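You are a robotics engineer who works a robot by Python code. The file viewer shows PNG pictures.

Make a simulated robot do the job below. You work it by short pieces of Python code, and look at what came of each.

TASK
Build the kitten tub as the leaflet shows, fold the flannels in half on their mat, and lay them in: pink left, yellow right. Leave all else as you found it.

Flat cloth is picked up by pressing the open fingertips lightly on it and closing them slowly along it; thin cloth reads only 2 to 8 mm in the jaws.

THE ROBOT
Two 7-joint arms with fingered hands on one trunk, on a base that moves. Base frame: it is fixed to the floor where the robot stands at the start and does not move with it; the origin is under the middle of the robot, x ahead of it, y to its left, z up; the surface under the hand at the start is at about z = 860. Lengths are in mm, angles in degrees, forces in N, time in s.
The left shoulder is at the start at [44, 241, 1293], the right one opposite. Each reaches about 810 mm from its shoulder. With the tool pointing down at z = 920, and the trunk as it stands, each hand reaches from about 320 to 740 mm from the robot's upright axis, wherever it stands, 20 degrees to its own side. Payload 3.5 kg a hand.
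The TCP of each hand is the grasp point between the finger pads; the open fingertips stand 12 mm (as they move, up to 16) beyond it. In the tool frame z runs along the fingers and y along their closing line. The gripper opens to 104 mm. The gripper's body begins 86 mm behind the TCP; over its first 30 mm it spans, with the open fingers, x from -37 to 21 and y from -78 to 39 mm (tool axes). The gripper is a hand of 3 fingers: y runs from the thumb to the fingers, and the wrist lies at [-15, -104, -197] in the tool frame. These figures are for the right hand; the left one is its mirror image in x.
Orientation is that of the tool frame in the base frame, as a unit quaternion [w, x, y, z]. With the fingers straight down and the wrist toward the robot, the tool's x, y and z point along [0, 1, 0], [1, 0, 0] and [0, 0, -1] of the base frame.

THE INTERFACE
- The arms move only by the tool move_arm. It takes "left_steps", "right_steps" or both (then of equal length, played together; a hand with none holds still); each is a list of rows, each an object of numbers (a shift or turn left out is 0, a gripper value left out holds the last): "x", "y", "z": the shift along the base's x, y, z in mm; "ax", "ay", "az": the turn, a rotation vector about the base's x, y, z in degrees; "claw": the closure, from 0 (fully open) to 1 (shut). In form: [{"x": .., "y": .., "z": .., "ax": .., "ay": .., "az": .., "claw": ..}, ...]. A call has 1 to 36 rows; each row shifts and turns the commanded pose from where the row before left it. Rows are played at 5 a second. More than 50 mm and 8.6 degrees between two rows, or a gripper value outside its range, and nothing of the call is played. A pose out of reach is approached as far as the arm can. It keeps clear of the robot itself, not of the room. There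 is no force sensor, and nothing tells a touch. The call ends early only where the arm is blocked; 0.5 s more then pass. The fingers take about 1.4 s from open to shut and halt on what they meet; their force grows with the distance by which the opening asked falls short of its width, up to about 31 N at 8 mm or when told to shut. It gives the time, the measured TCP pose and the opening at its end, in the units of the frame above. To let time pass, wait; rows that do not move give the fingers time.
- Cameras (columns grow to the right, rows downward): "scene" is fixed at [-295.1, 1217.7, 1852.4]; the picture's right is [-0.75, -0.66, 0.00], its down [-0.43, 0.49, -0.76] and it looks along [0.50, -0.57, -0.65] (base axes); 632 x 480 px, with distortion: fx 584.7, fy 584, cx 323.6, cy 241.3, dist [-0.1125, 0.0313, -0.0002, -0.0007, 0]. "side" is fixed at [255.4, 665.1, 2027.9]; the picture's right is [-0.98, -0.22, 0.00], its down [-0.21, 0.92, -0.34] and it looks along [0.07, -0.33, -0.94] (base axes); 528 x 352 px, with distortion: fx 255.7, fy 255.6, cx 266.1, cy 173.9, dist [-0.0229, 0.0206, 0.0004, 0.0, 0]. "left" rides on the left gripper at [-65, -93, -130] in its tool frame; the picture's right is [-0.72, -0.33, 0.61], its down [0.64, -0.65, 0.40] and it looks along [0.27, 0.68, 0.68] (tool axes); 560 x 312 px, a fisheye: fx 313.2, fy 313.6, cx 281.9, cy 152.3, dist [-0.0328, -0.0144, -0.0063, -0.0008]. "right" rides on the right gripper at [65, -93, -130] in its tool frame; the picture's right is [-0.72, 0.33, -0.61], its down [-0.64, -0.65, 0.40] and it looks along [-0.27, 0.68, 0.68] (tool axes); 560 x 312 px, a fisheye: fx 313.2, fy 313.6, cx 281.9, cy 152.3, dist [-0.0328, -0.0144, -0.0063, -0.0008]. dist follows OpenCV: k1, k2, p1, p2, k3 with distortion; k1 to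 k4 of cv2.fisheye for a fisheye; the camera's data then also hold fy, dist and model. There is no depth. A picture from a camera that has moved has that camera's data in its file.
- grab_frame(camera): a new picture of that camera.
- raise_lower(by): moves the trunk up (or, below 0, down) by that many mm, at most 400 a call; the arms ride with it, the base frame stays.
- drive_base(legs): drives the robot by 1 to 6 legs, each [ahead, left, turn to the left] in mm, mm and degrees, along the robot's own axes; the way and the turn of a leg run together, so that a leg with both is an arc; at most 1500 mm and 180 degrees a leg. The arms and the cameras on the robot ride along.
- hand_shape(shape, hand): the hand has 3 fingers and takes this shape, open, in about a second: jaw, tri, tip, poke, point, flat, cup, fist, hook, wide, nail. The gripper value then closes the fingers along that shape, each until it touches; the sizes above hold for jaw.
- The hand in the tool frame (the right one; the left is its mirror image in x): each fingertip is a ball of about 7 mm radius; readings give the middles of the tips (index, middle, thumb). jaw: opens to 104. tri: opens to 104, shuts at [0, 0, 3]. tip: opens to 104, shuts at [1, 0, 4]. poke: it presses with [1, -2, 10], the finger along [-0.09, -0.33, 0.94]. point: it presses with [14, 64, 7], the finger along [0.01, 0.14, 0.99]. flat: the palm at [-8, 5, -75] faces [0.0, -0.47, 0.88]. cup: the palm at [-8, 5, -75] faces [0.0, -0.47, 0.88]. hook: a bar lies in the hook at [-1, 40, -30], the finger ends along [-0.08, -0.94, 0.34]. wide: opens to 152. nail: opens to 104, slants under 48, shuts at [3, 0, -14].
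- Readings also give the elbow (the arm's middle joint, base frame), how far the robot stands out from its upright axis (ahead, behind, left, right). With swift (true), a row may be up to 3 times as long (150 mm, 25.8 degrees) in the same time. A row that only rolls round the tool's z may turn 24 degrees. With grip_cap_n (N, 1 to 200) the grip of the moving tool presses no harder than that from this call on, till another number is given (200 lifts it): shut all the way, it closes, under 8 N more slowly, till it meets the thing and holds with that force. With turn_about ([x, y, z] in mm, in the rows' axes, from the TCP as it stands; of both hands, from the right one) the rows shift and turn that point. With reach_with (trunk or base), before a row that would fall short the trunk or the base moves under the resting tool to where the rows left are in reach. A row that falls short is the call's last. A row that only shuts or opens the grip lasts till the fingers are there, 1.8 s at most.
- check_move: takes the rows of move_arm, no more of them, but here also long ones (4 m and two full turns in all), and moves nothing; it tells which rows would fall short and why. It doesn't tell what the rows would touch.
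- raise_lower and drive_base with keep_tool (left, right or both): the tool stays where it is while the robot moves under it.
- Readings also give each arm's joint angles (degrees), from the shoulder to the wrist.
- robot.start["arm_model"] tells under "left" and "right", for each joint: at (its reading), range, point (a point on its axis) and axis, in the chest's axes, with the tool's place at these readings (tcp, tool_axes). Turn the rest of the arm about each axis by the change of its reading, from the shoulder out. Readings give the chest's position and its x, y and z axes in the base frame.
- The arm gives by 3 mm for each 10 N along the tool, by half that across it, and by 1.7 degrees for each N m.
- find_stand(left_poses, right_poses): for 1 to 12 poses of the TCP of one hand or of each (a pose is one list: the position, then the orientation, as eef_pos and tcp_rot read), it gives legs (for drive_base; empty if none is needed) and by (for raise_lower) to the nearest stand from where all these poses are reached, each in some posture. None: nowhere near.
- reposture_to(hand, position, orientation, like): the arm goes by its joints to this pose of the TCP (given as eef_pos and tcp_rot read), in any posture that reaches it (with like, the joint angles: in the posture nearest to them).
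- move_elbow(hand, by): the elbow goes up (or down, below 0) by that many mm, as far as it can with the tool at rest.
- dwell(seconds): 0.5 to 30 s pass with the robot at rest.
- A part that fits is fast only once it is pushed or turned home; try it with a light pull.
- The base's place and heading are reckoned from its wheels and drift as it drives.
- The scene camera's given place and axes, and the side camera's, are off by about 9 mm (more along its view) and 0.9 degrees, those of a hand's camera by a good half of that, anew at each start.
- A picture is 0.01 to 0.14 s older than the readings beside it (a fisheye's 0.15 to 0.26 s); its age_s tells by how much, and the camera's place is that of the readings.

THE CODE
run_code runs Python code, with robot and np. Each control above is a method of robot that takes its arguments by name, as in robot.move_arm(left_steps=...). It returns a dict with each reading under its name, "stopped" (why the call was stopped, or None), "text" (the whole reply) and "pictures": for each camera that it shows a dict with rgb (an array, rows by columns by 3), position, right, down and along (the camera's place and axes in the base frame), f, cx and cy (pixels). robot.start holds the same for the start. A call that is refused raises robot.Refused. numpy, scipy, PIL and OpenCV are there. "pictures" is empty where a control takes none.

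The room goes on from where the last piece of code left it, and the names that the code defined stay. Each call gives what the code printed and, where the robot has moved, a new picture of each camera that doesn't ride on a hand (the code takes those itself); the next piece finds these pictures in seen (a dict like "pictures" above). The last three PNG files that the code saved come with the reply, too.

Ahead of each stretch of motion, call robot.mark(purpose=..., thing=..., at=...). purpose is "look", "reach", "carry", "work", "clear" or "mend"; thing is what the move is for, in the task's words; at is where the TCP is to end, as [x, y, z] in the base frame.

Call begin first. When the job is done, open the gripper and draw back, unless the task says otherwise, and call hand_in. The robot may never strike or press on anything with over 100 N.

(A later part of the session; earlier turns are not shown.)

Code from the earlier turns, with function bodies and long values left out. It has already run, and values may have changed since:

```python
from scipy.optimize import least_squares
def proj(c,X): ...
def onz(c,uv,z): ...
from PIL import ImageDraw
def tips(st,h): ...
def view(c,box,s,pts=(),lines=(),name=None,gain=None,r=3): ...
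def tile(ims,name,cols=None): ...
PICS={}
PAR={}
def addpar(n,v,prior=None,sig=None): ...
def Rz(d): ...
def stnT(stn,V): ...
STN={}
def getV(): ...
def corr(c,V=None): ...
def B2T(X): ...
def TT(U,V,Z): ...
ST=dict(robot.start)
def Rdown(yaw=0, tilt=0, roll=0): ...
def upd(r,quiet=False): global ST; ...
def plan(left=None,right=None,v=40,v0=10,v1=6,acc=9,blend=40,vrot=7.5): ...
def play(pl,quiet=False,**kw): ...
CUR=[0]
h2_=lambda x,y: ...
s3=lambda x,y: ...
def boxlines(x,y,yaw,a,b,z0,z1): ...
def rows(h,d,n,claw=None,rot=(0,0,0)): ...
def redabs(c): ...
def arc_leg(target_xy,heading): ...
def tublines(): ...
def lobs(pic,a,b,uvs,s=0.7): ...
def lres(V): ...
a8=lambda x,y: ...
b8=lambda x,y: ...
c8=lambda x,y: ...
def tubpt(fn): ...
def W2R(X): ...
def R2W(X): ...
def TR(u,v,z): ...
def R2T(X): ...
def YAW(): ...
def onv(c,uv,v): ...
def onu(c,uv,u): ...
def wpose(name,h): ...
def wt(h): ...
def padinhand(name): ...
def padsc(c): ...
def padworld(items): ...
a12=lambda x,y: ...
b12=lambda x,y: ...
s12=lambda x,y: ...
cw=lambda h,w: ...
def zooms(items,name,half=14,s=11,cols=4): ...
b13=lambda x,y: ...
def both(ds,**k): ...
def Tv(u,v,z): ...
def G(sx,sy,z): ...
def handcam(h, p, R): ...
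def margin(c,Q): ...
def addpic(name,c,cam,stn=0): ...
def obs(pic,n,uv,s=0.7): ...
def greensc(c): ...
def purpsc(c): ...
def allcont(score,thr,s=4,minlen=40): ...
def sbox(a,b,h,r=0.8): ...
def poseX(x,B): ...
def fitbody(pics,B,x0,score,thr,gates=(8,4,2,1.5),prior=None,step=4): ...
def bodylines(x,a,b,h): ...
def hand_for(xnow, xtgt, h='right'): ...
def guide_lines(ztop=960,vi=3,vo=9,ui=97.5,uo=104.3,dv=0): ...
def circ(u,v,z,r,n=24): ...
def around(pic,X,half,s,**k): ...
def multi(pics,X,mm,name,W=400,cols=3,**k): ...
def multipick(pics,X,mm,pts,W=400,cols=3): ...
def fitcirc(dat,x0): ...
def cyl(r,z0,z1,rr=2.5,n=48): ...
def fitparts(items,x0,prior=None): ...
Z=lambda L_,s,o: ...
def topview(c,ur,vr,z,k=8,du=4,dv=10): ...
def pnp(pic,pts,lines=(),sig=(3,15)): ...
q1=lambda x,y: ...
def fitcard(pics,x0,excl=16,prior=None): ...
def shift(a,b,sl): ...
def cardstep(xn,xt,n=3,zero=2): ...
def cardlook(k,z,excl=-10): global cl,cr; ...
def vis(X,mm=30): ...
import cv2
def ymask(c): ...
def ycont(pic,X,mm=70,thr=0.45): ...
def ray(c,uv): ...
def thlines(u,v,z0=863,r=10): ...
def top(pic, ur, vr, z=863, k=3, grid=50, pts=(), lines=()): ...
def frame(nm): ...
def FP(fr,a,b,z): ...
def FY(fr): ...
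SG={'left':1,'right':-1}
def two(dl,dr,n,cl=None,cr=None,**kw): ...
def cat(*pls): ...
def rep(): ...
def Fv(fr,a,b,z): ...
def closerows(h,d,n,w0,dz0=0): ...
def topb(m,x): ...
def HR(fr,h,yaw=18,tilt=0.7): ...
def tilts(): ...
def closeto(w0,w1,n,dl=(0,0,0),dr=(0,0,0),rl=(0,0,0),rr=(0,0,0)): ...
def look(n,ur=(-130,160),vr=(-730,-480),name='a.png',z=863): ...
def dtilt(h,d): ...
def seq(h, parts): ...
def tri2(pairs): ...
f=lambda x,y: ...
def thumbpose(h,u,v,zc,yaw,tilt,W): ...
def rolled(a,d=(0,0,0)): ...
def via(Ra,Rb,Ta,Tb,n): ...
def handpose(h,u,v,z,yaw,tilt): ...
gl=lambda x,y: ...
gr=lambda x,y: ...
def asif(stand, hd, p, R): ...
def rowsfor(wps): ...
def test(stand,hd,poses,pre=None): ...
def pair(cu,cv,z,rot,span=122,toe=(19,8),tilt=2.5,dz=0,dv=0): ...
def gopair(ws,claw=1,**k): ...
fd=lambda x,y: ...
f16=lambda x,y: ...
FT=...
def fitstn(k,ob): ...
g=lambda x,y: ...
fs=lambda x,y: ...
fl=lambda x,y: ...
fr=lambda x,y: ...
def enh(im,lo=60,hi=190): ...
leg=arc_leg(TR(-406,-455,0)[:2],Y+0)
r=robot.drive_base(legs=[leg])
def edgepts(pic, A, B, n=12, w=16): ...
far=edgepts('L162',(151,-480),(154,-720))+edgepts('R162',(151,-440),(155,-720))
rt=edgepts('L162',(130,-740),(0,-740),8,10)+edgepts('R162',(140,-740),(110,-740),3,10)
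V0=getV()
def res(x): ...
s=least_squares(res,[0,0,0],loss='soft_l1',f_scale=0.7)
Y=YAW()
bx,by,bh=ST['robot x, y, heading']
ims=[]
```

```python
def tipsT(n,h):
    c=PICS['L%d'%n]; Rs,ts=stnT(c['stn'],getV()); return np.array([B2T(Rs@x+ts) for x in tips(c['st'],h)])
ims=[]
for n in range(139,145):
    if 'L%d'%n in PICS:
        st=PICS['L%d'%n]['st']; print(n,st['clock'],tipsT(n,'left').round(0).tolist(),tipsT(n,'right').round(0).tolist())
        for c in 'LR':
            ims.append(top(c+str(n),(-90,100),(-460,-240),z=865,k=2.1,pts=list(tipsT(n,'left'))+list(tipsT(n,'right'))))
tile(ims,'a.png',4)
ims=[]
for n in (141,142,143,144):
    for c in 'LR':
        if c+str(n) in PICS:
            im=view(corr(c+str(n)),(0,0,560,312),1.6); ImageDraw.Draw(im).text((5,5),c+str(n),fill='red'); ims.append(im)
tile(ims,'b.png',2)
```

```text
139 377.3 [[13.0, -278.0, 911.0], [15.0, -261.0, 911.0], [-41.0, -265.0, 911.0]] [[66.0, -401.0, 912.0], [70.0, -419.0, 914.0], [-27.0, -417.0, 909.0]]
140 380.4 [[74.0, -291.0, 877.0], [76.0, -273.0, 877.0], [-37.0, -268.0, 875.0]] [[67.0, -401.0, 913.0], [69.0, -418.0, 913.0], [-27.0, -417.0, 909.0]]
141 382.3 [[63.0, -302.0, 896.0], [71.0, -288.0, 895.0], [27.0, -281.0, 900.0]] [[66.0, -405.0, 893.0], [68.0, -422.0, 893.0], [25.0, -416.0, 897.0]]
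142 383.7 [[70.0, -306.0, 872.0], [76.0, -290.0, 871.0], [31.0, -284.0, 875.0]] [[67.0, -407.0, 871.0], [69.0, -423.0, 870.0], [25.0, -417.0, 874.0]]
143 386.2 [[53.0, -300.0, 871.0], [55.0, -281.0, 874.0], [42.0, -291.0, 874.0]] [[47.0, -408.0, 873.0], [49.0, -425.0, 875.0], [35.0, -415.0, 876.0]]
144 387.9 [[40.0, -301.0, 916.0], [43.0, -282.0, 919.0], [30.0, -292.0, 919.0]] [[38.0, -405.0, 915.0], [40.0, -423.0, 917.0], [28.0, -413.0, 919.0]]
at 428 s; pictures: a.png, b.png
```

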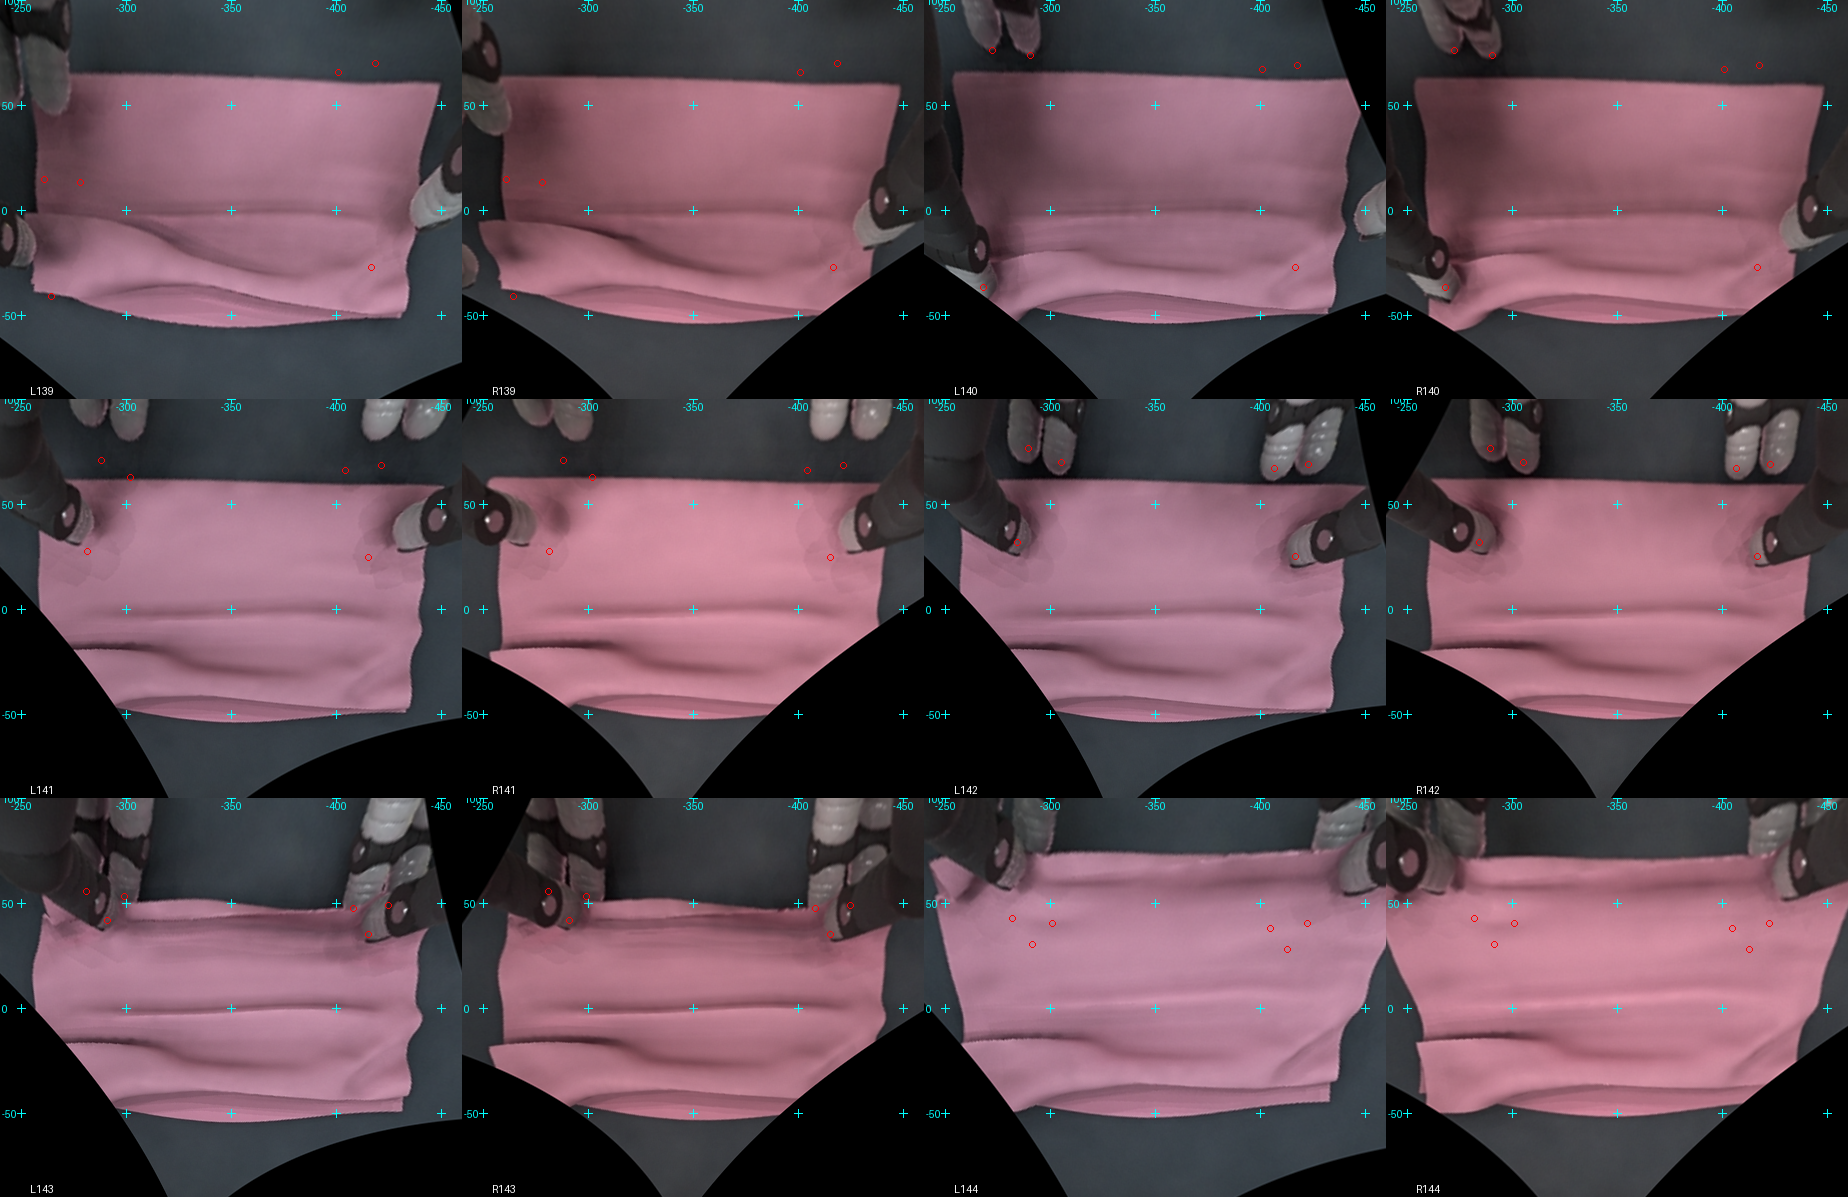

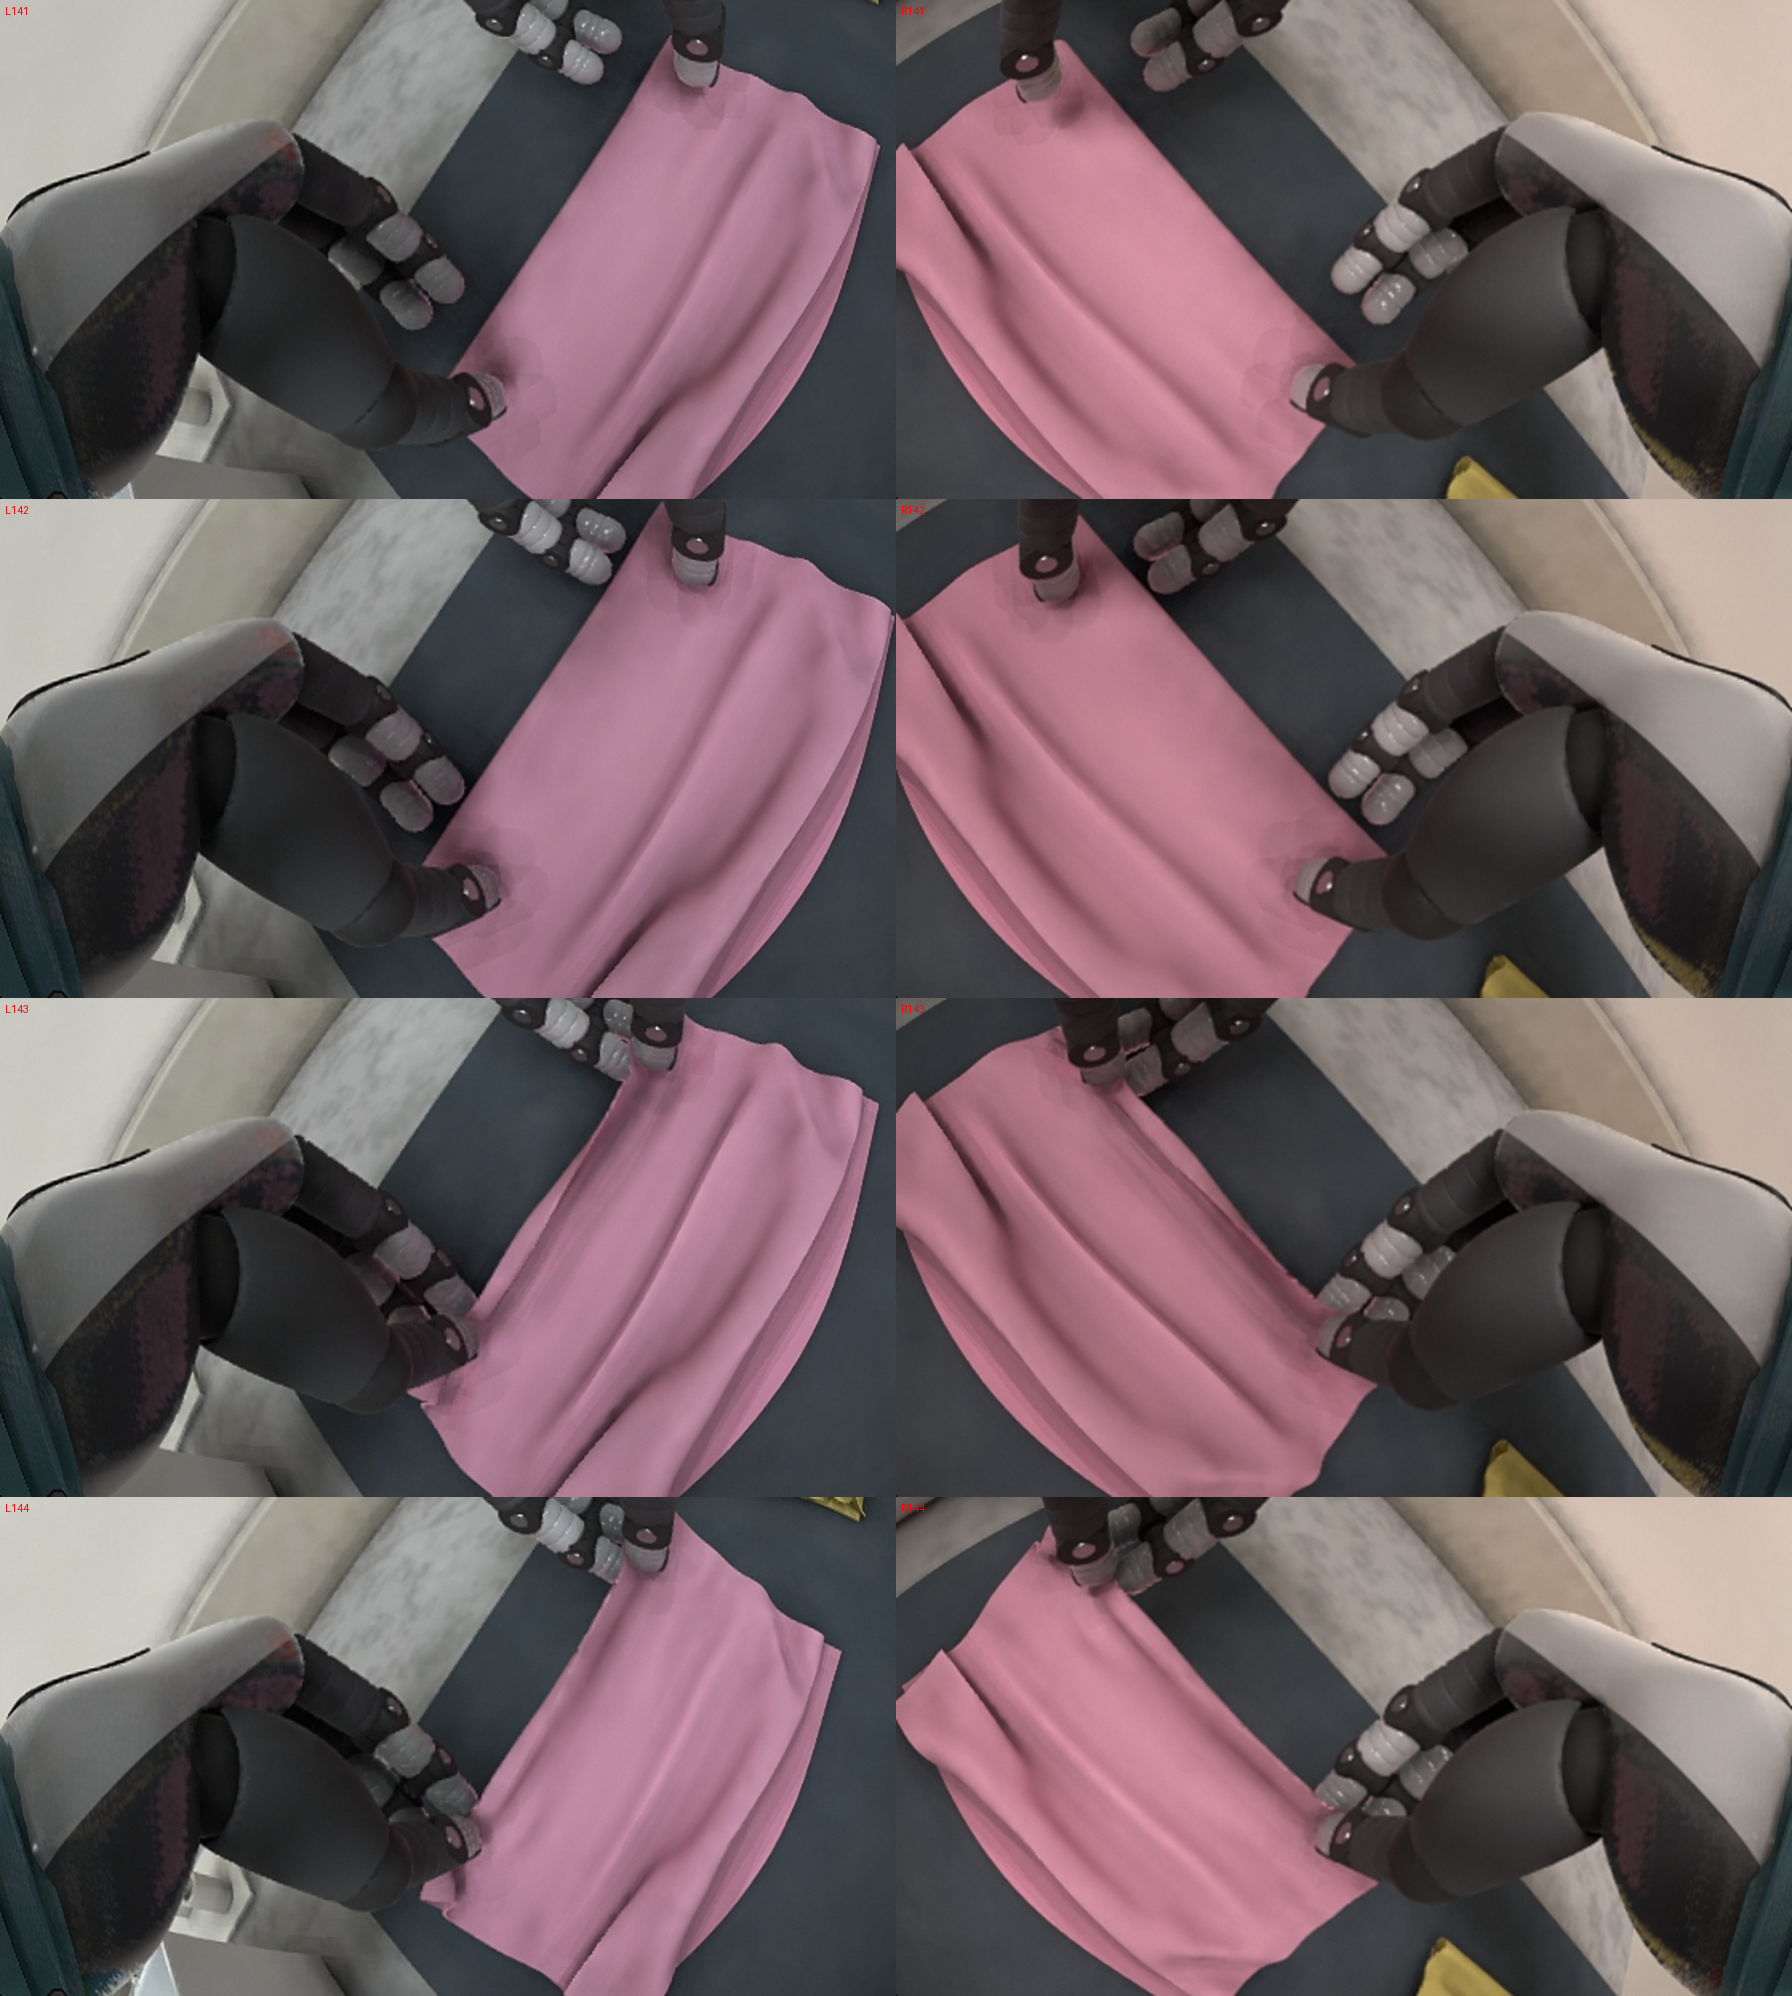

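```python
yaws={'left':-18,'right':9}; fin={'left':(59,-541),'right':(61,-663)}; W0=35
G={}
for h in SG:
    R=Rdown(Y+yaws[h],-3.5); d=Rz(yaws[h])@np.array([1,0,0]); 
    G[h]=(TR(fin[h][0]-11*d[0],fin[h][1]-11*d[1],876),R)
    print(h,R2T(G[h][0]))
pl=plan(**{h:[(G[h][0]+np.array([0,0,70]),G[h][1],cw(h,W0)),(G[h][0]+np.array([0,0,17]),G[h][1],cw(h,W0))] for h in SG},v=40,v0=10,v1=6,blend=30)
print(len(pl['left_steps']),robot.check_move(**pl)['text'][:60])
robot.mark(purpose='reach',thing='yellow flannel, at its crease',at=[float(x) for x in G['right'][0]])
play(pl); rep()
look(163,(-70,110),(-720,-480),'a.png',z=865); print(tipsT(163,'left').round(1),tipsT(163,'right').round(1))
tile([top(c,(-60,110),(-720,-490),z=866,k=3.8,pts=list(tipsT(163,'left'))+list(tipsT(163,'right'))) for c in ('L163','R163')],'b.png',2)
```

```text
left [  48.5 -537.6  876. ]
right [  50.1 -664.7  876. ]
8 every row is in reach
left fingertips at the last pose, as n
left [ 475.7 -244.4  895.2] yaw -8.4 z [-0.063, 0.009, -0.998] w 35.3 q [70.9, 1.2, -100.3, 82.5, 34.4, -66.8, 77.9]
right [ 498.1 -368.7  891.2] yaw 18.3 z [-0.055, -0.022, -0.998] w 32.8 q [37.0, 49.4, -58.4, 112.0, 27.4, -65.4, 51.0]
t 429.6 base [16.3, -235.5, 10.4] chest [41.7, -230.4, 1294.0]
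left [  48.3 -538.   895.2] w 35.3 tips z [889.1 890.4 893.5] [[-5.6, 25.5, 4.5], [10.9, 25.2, 3.2], [0.2, -24.8, 3.3]]
right [  50.  -664.3  891.2] w 32.8 tips z [885.5 886.1 890. ] [[5.3, 23.2, 4.3], [-11.1, 24.7, 3.7], [-1.1, -26.0, 2.7]]
[[  70.6 -551.   889.1]
 [  75.4 -535.2  890.4]
 [  24.6 -530.2  893.5]] [[  71.9 -655.5  885.5]
 [  75.9 -671.5  886.1]
 [  24.4 -669.4  890. ]]
at 430 s; pictures: scene, side, a.png, b.png
```

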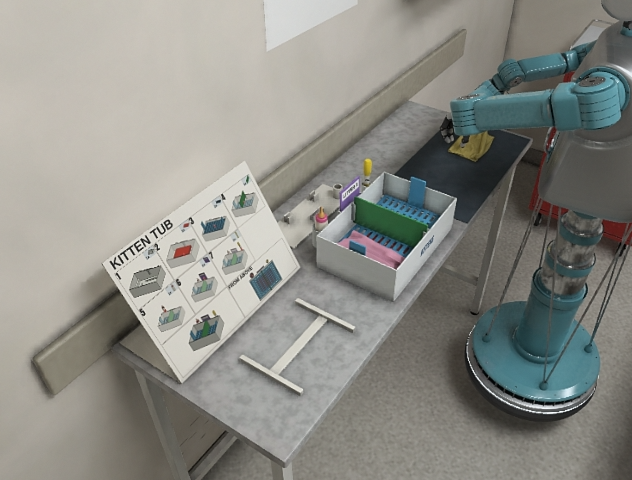

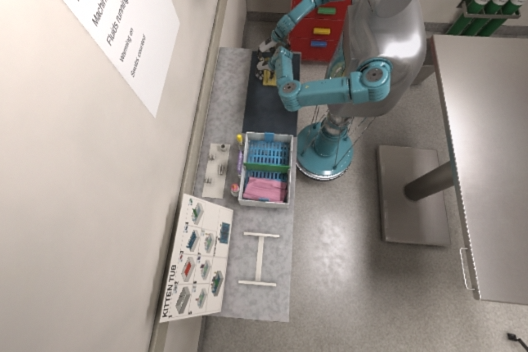

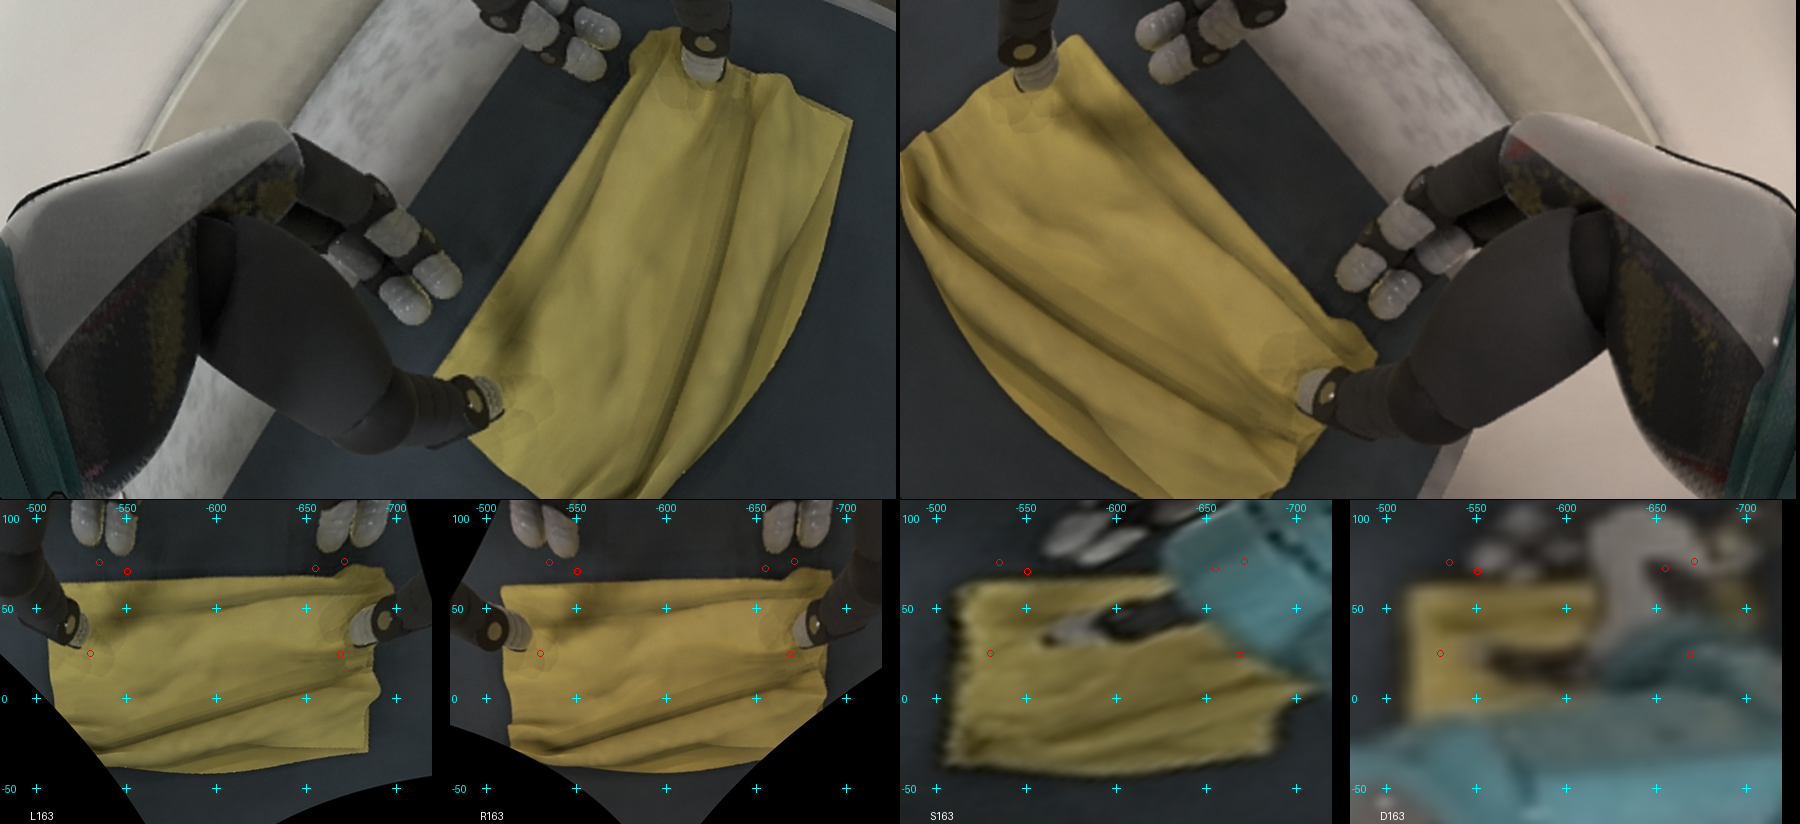

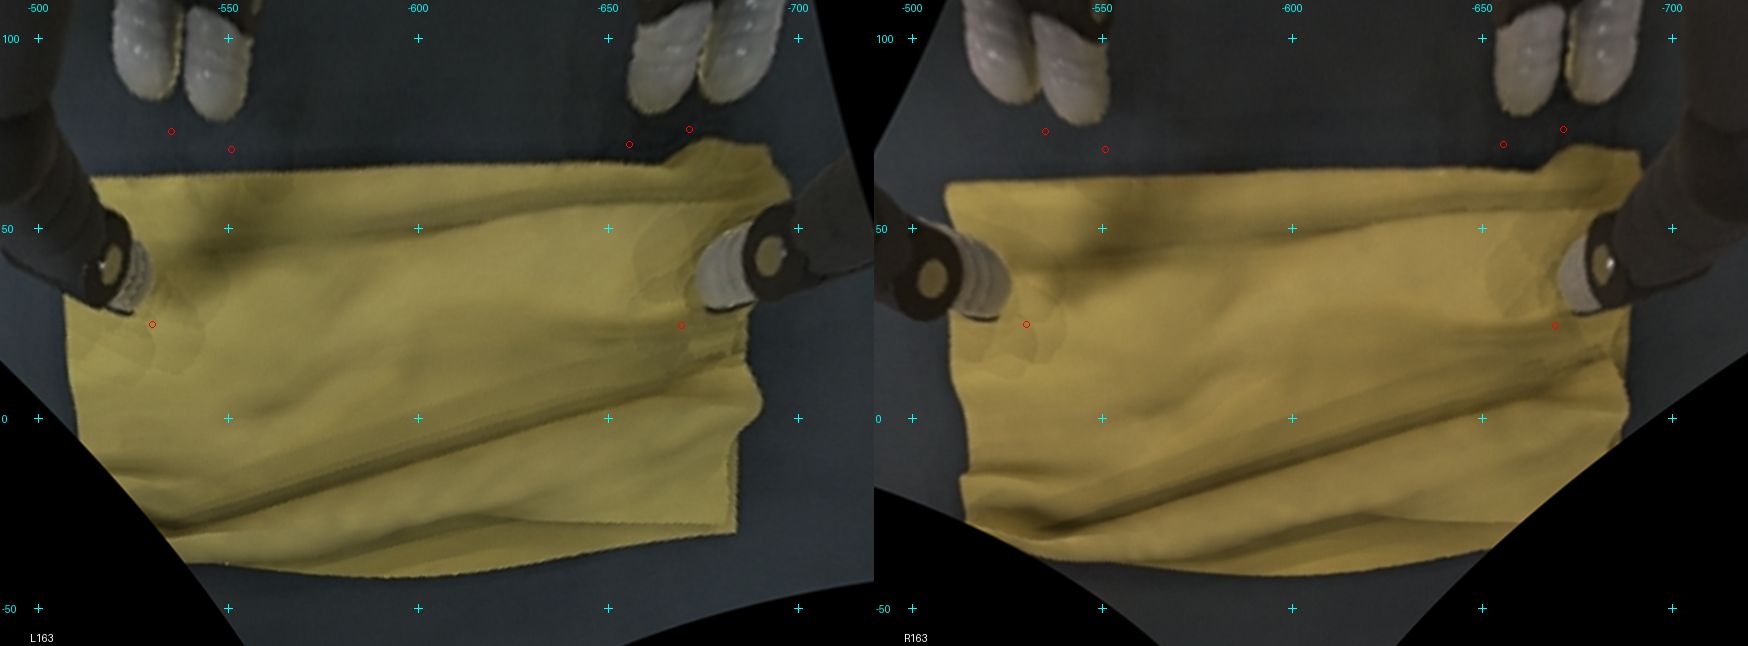

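```python
play(dict(left_steps=seq('left',[(1,Tv(0,0,-9),W0,0),(1,Tv(0,0,-6.5),W0,0),(1,Tv(0,0,-3.5),W0,0)]),right_steps=seq('right',[(1,Tv(1.5,0.5,-7.5),W0,0),(1,Tv(0,0,-5),W0,0),(1,Tv(0,0,-3),W0,0)])),quiet=True)
rep()
tz={h:tips(ST,h)[2,2] for h in SG}
ok=all(873<tz[h]<876.5 for h in SG); print(tz,ok)
if ok:
    S={}
    for h in SG:
        d=Rz(yaws[h])@np.array([1,0,0]); dz=min(0,874.8-tz[h])
        S[h+'_steps']=seq(h,[(1,Tv(1.4*d[0],1.4*d[1],dz),W0-4,0),(6,Tv(9.0*d[0],9.0*d[1],0),5,0),(2,Tv(0.6*d[0],0.6*d[1],0),0,0)])
    robot.mark(purpose='reach',thing='yellow flannel, pinch the crease',at=[float(x) for x in TR(*fin['right'],876)])
    play(S,grip_cap_n=16); rep()
look(164,(-70,110),(-720,-480),'a.png',z=865); print(tipsT(164,'left').round(1),tipsT(164,'right').round(1))
tile([top(c,(-60,110),(-720,-490),z=866,k=3.8,pts=list(tipsT(164,'left'))+list(tipsT(164,'right'))) for c in ('L164','R164')],'b.png',2)
```

```text
left [  47.8 -538.5  877. ] w 35.7 tips z [871.4 872.4 875.1] [[-6.3, 23.5, 4.3], [10.9, 25.2, 3.2], [0.2, -24.8, 3.3]]
right [  51.1 -664.   877.2] w 32.8 tips z [871.5 872.1 876. ] [[5.3, 23.2, 4.3], [-11.1, 24.7, 3.7], [-1.1, -26.0, 2.7]]
{'left': np.float64(875.1087443278063), 'right': np.float64(876.0493706002567)} True
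left [ 484.6 -245.1  874.8] yaw -8.4 z [-0.062, 0.007, -0.998] w 4.9 q [68.8, -0.3, -100.5, 77.0, 33.5, -63.3, 76.2]
right [ 510.1 -362.9  876.4] yaw 18.3 z [-0.055, -0.022, -0.998] w 8.4 q [38.2, 47.3, -60.3, 107.2, 26.9, -62.7, 50.6]
t 433.2 base [16.3, -235.5, 10.4] chest [40.9, -229.8, 1293.5]
left [  57.  -540.1  874.8] w 4.9 tips z [870.6 872.8 873.8] [[-5.8, 8.8, 3.7], [10.6, 4.8, 1.7], [-1.1, -4.1, 1.3]]
right [  62.8 -660.5  876.4] w 8.4 tips z [873.4 874.4 876.1] [[6.1, 9.8, 2.4], [-10.2, 7.0, 1.6], [0.7, -3.9, 0.5]]
[[  63.3 -548.3  870.6]
 [  64.7 -531.5  872.8]
 [  52.7 -539.9  873.8]] [[  71.4 -653.   873.4]
 [  71.2 -669.5  874.4]
 [  58.8 -660.4  876.1]]
at 433 s; pictures: scene, side, a.png, b.png
```

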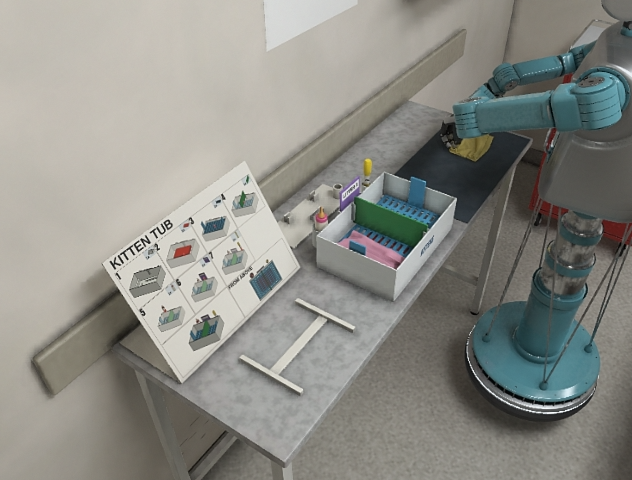

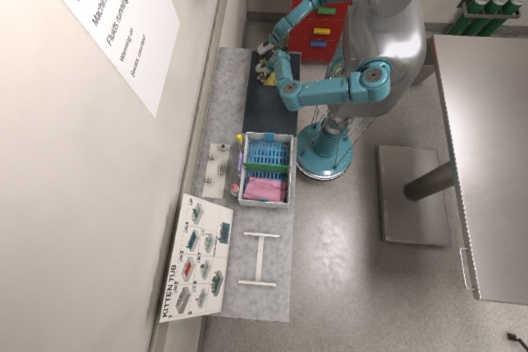

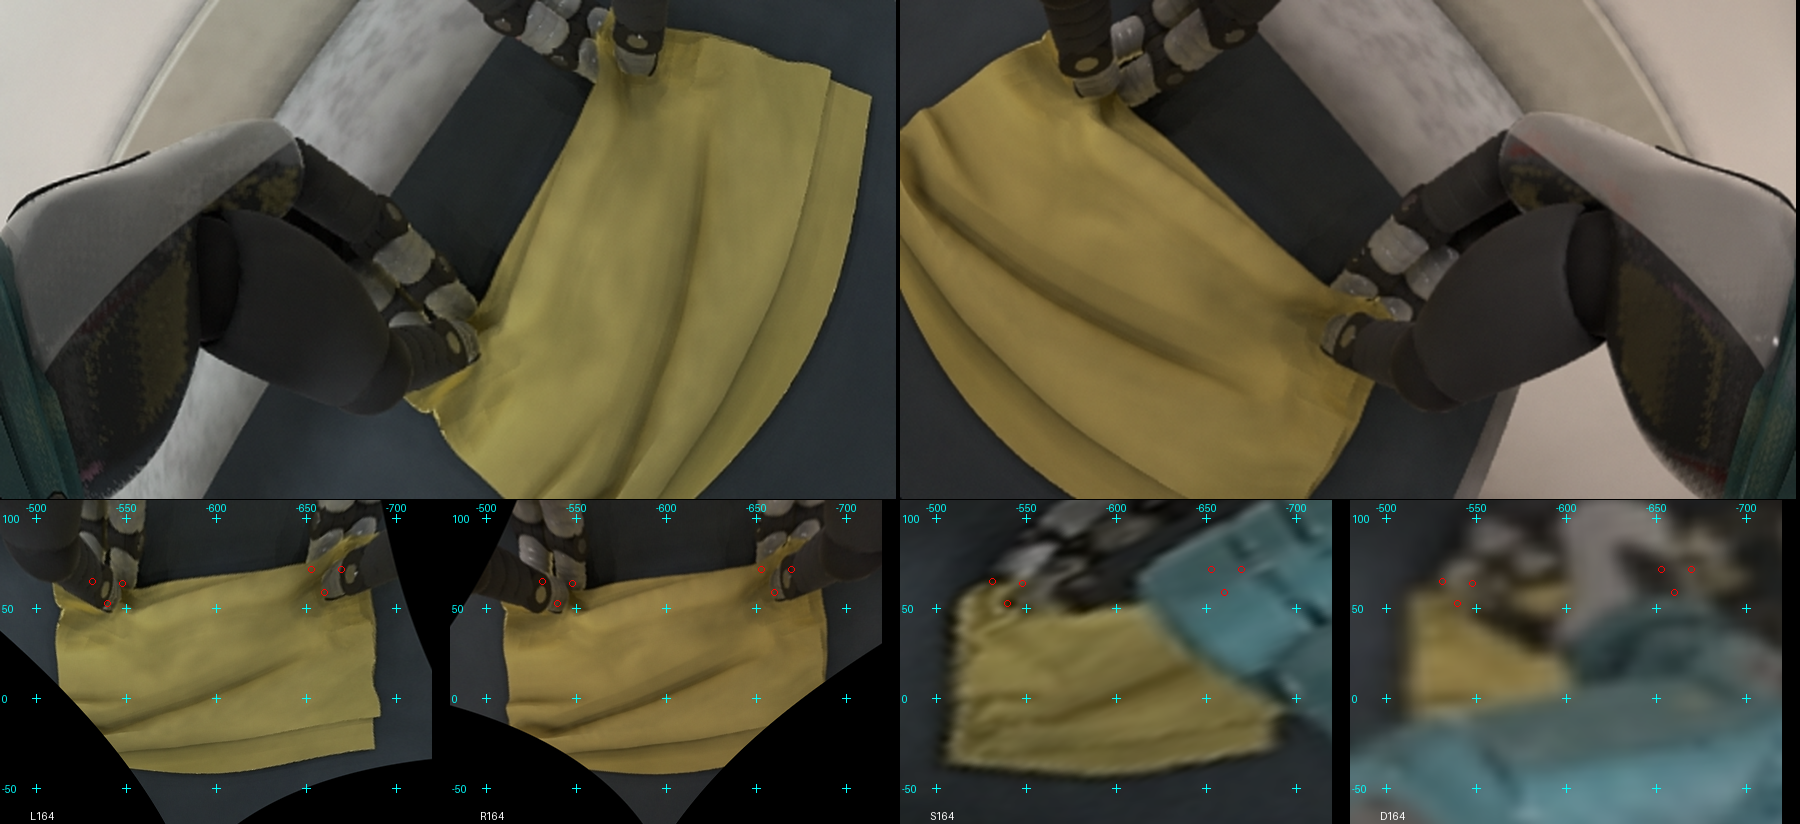

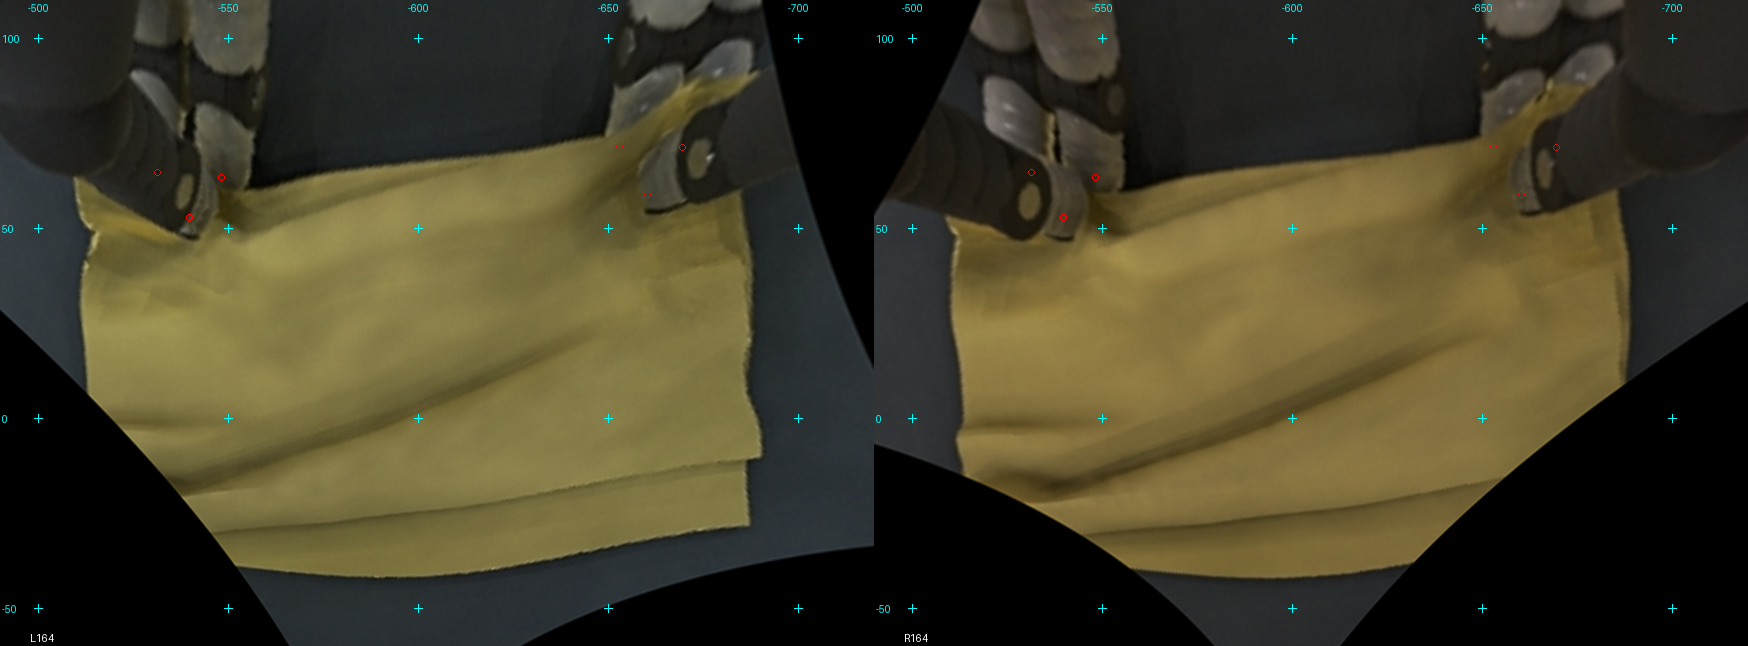

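```python
robot.mark(purpose='carry',thing='yellow flannel',at=[float(x) for x in TR(50,-661,925)])
def lift(h,du): return seq(h,[(1,Tv(0,0,4),0,0),(1,Tv(du*0.1,0,8),0,0),(1,Tv(du*0.25,0,12),0,0),(1,Tv(du*0.35,0,13),0,0),(1,Tv(du*0.3,0,10),0,0)])
play(dict(left_steps=lift('left',-12),right_steps=lift('right',-13))); rep()
look(165,(-70,110),(-720,-480),'a.png',z=865)
```

```text
left [ 472.8 -245.2  920.3] yaw -8.4 z [-0.062, 0.007, -0.998] w 4.4 q [73.2, 2.0, -98.7, 86.5, 36.3, -70.1, 78.1]
right [ 497.8 -366.3  923.2] yaw 18.3 z [-0.054, -0.023, -0.998] w 6.6 q [40.1, 50.7, -57.9, 116.0, 30.6, -69.6, 51.5]
t 434.7 base [16.3, -235.5, 10.4] chest [41.1, -229.9, 1294.1]
left [  45.3 -538.3  920.3] w 4.4 tips z [916.1 918.3 919.3] [[-5.8, 8.8, 3.7], [10.6, 4.8, 1.7], [-1.1, -4.1, 1.3]]
right [  50.1 -661.9  923.2] w 6.6 tips z [919.8 919.8 922.6] [[7.4, 9.7, 2.8], [-10.7, 8.4, 3.0], [1.4, -3.2, 0.8]]
at 435 s; pictures: scene, side, a.png
```

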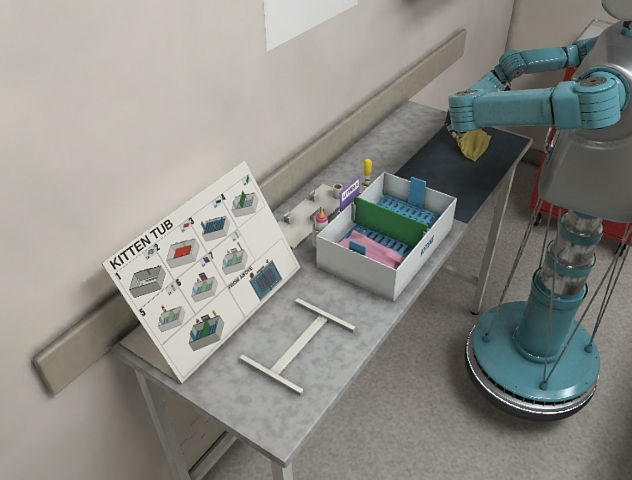

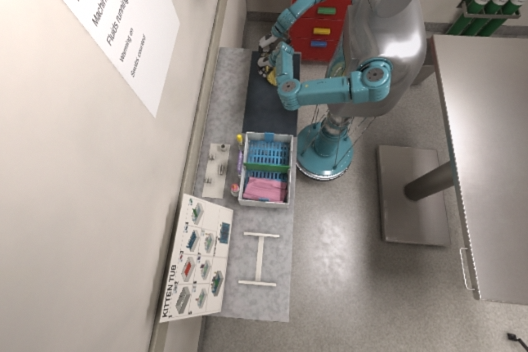

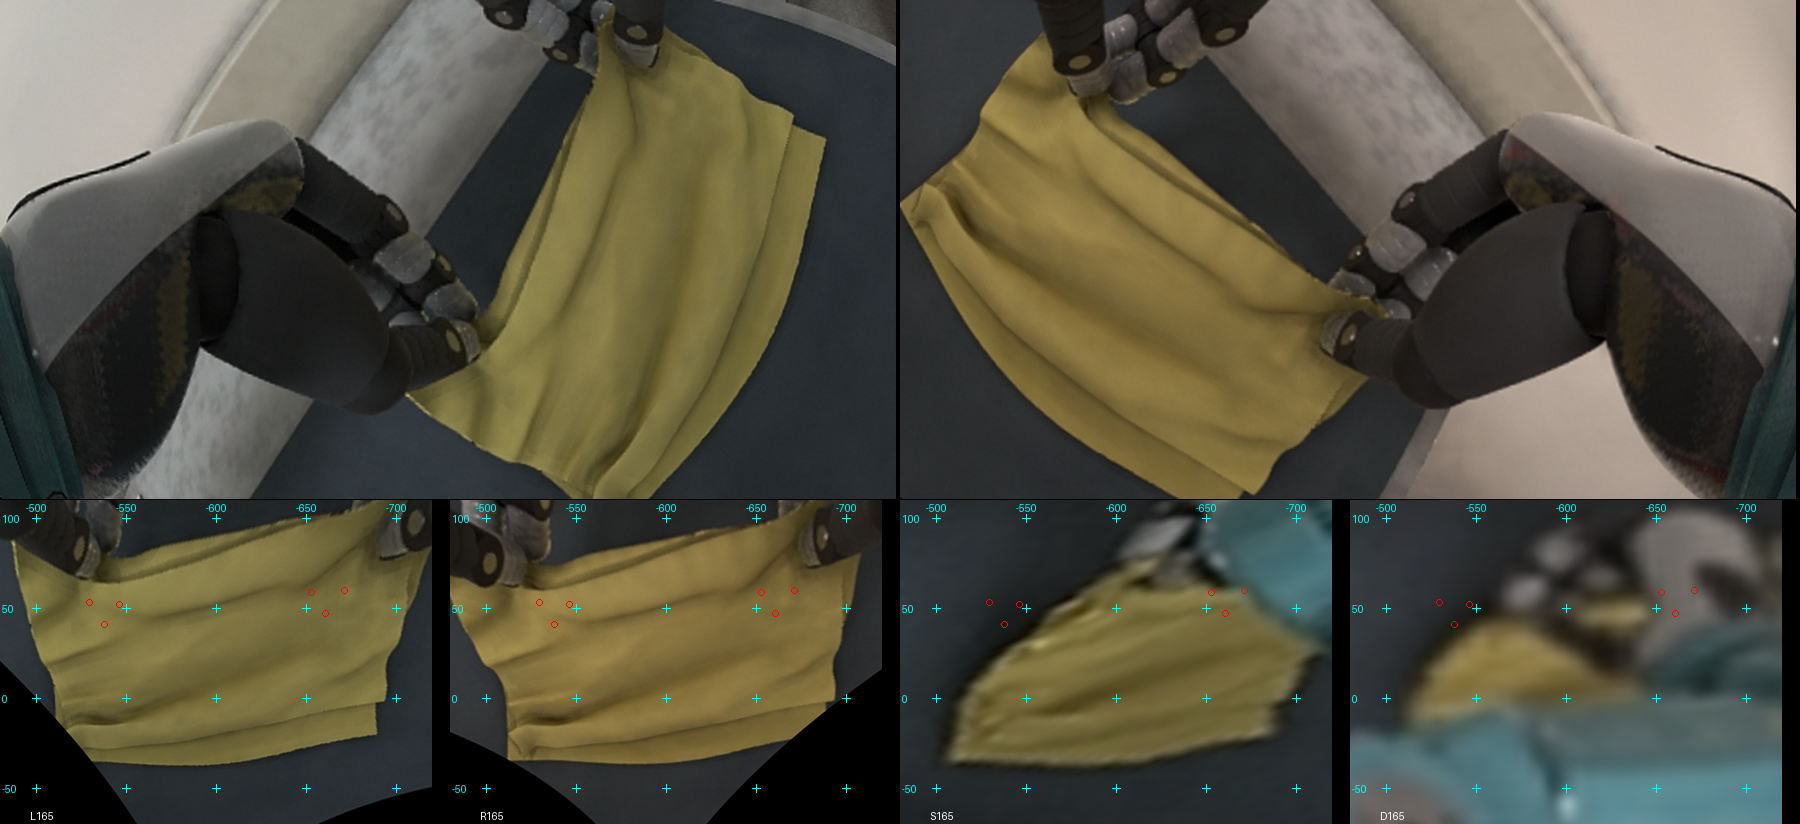

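```python
ims=[view(corr('L165'),(230,160,340,270),8),view(corr('R165'),(60,0,170,110),8),view(corr('L165'),(330,0,440,110),8),view(corr('R165'),(220,150,330,260),8)]
tile(ims,'a.png',2)
for n in (164,165):
    print(n,PICS['L%d'%n]['st']['left_fingertips'])
print(PICS['L144']['st']['left_fingertips'],PICS['L144']['st']['right_fingertips'])
```

```text
164 [[-5.8, 8.8, 3.7], [10.6, 4.8, 1.7], [-1.1, -4.1, 1.3]]
165 [[-5.8, 8.8, 3.7], [10.6, 4.8, 1.7], [-1.1, -4.1, 1.3]]
[[-7.8, 9.6, 3.8], [11.2, 5.3, 0.8], [-2.3, -3.4, 1.5]] [[7.8, 6.9, 4.0], [-10.1, 6.8, 1.9], [0.8, -4.3, 0.9]]
at 435 s; pictures: a.png
```

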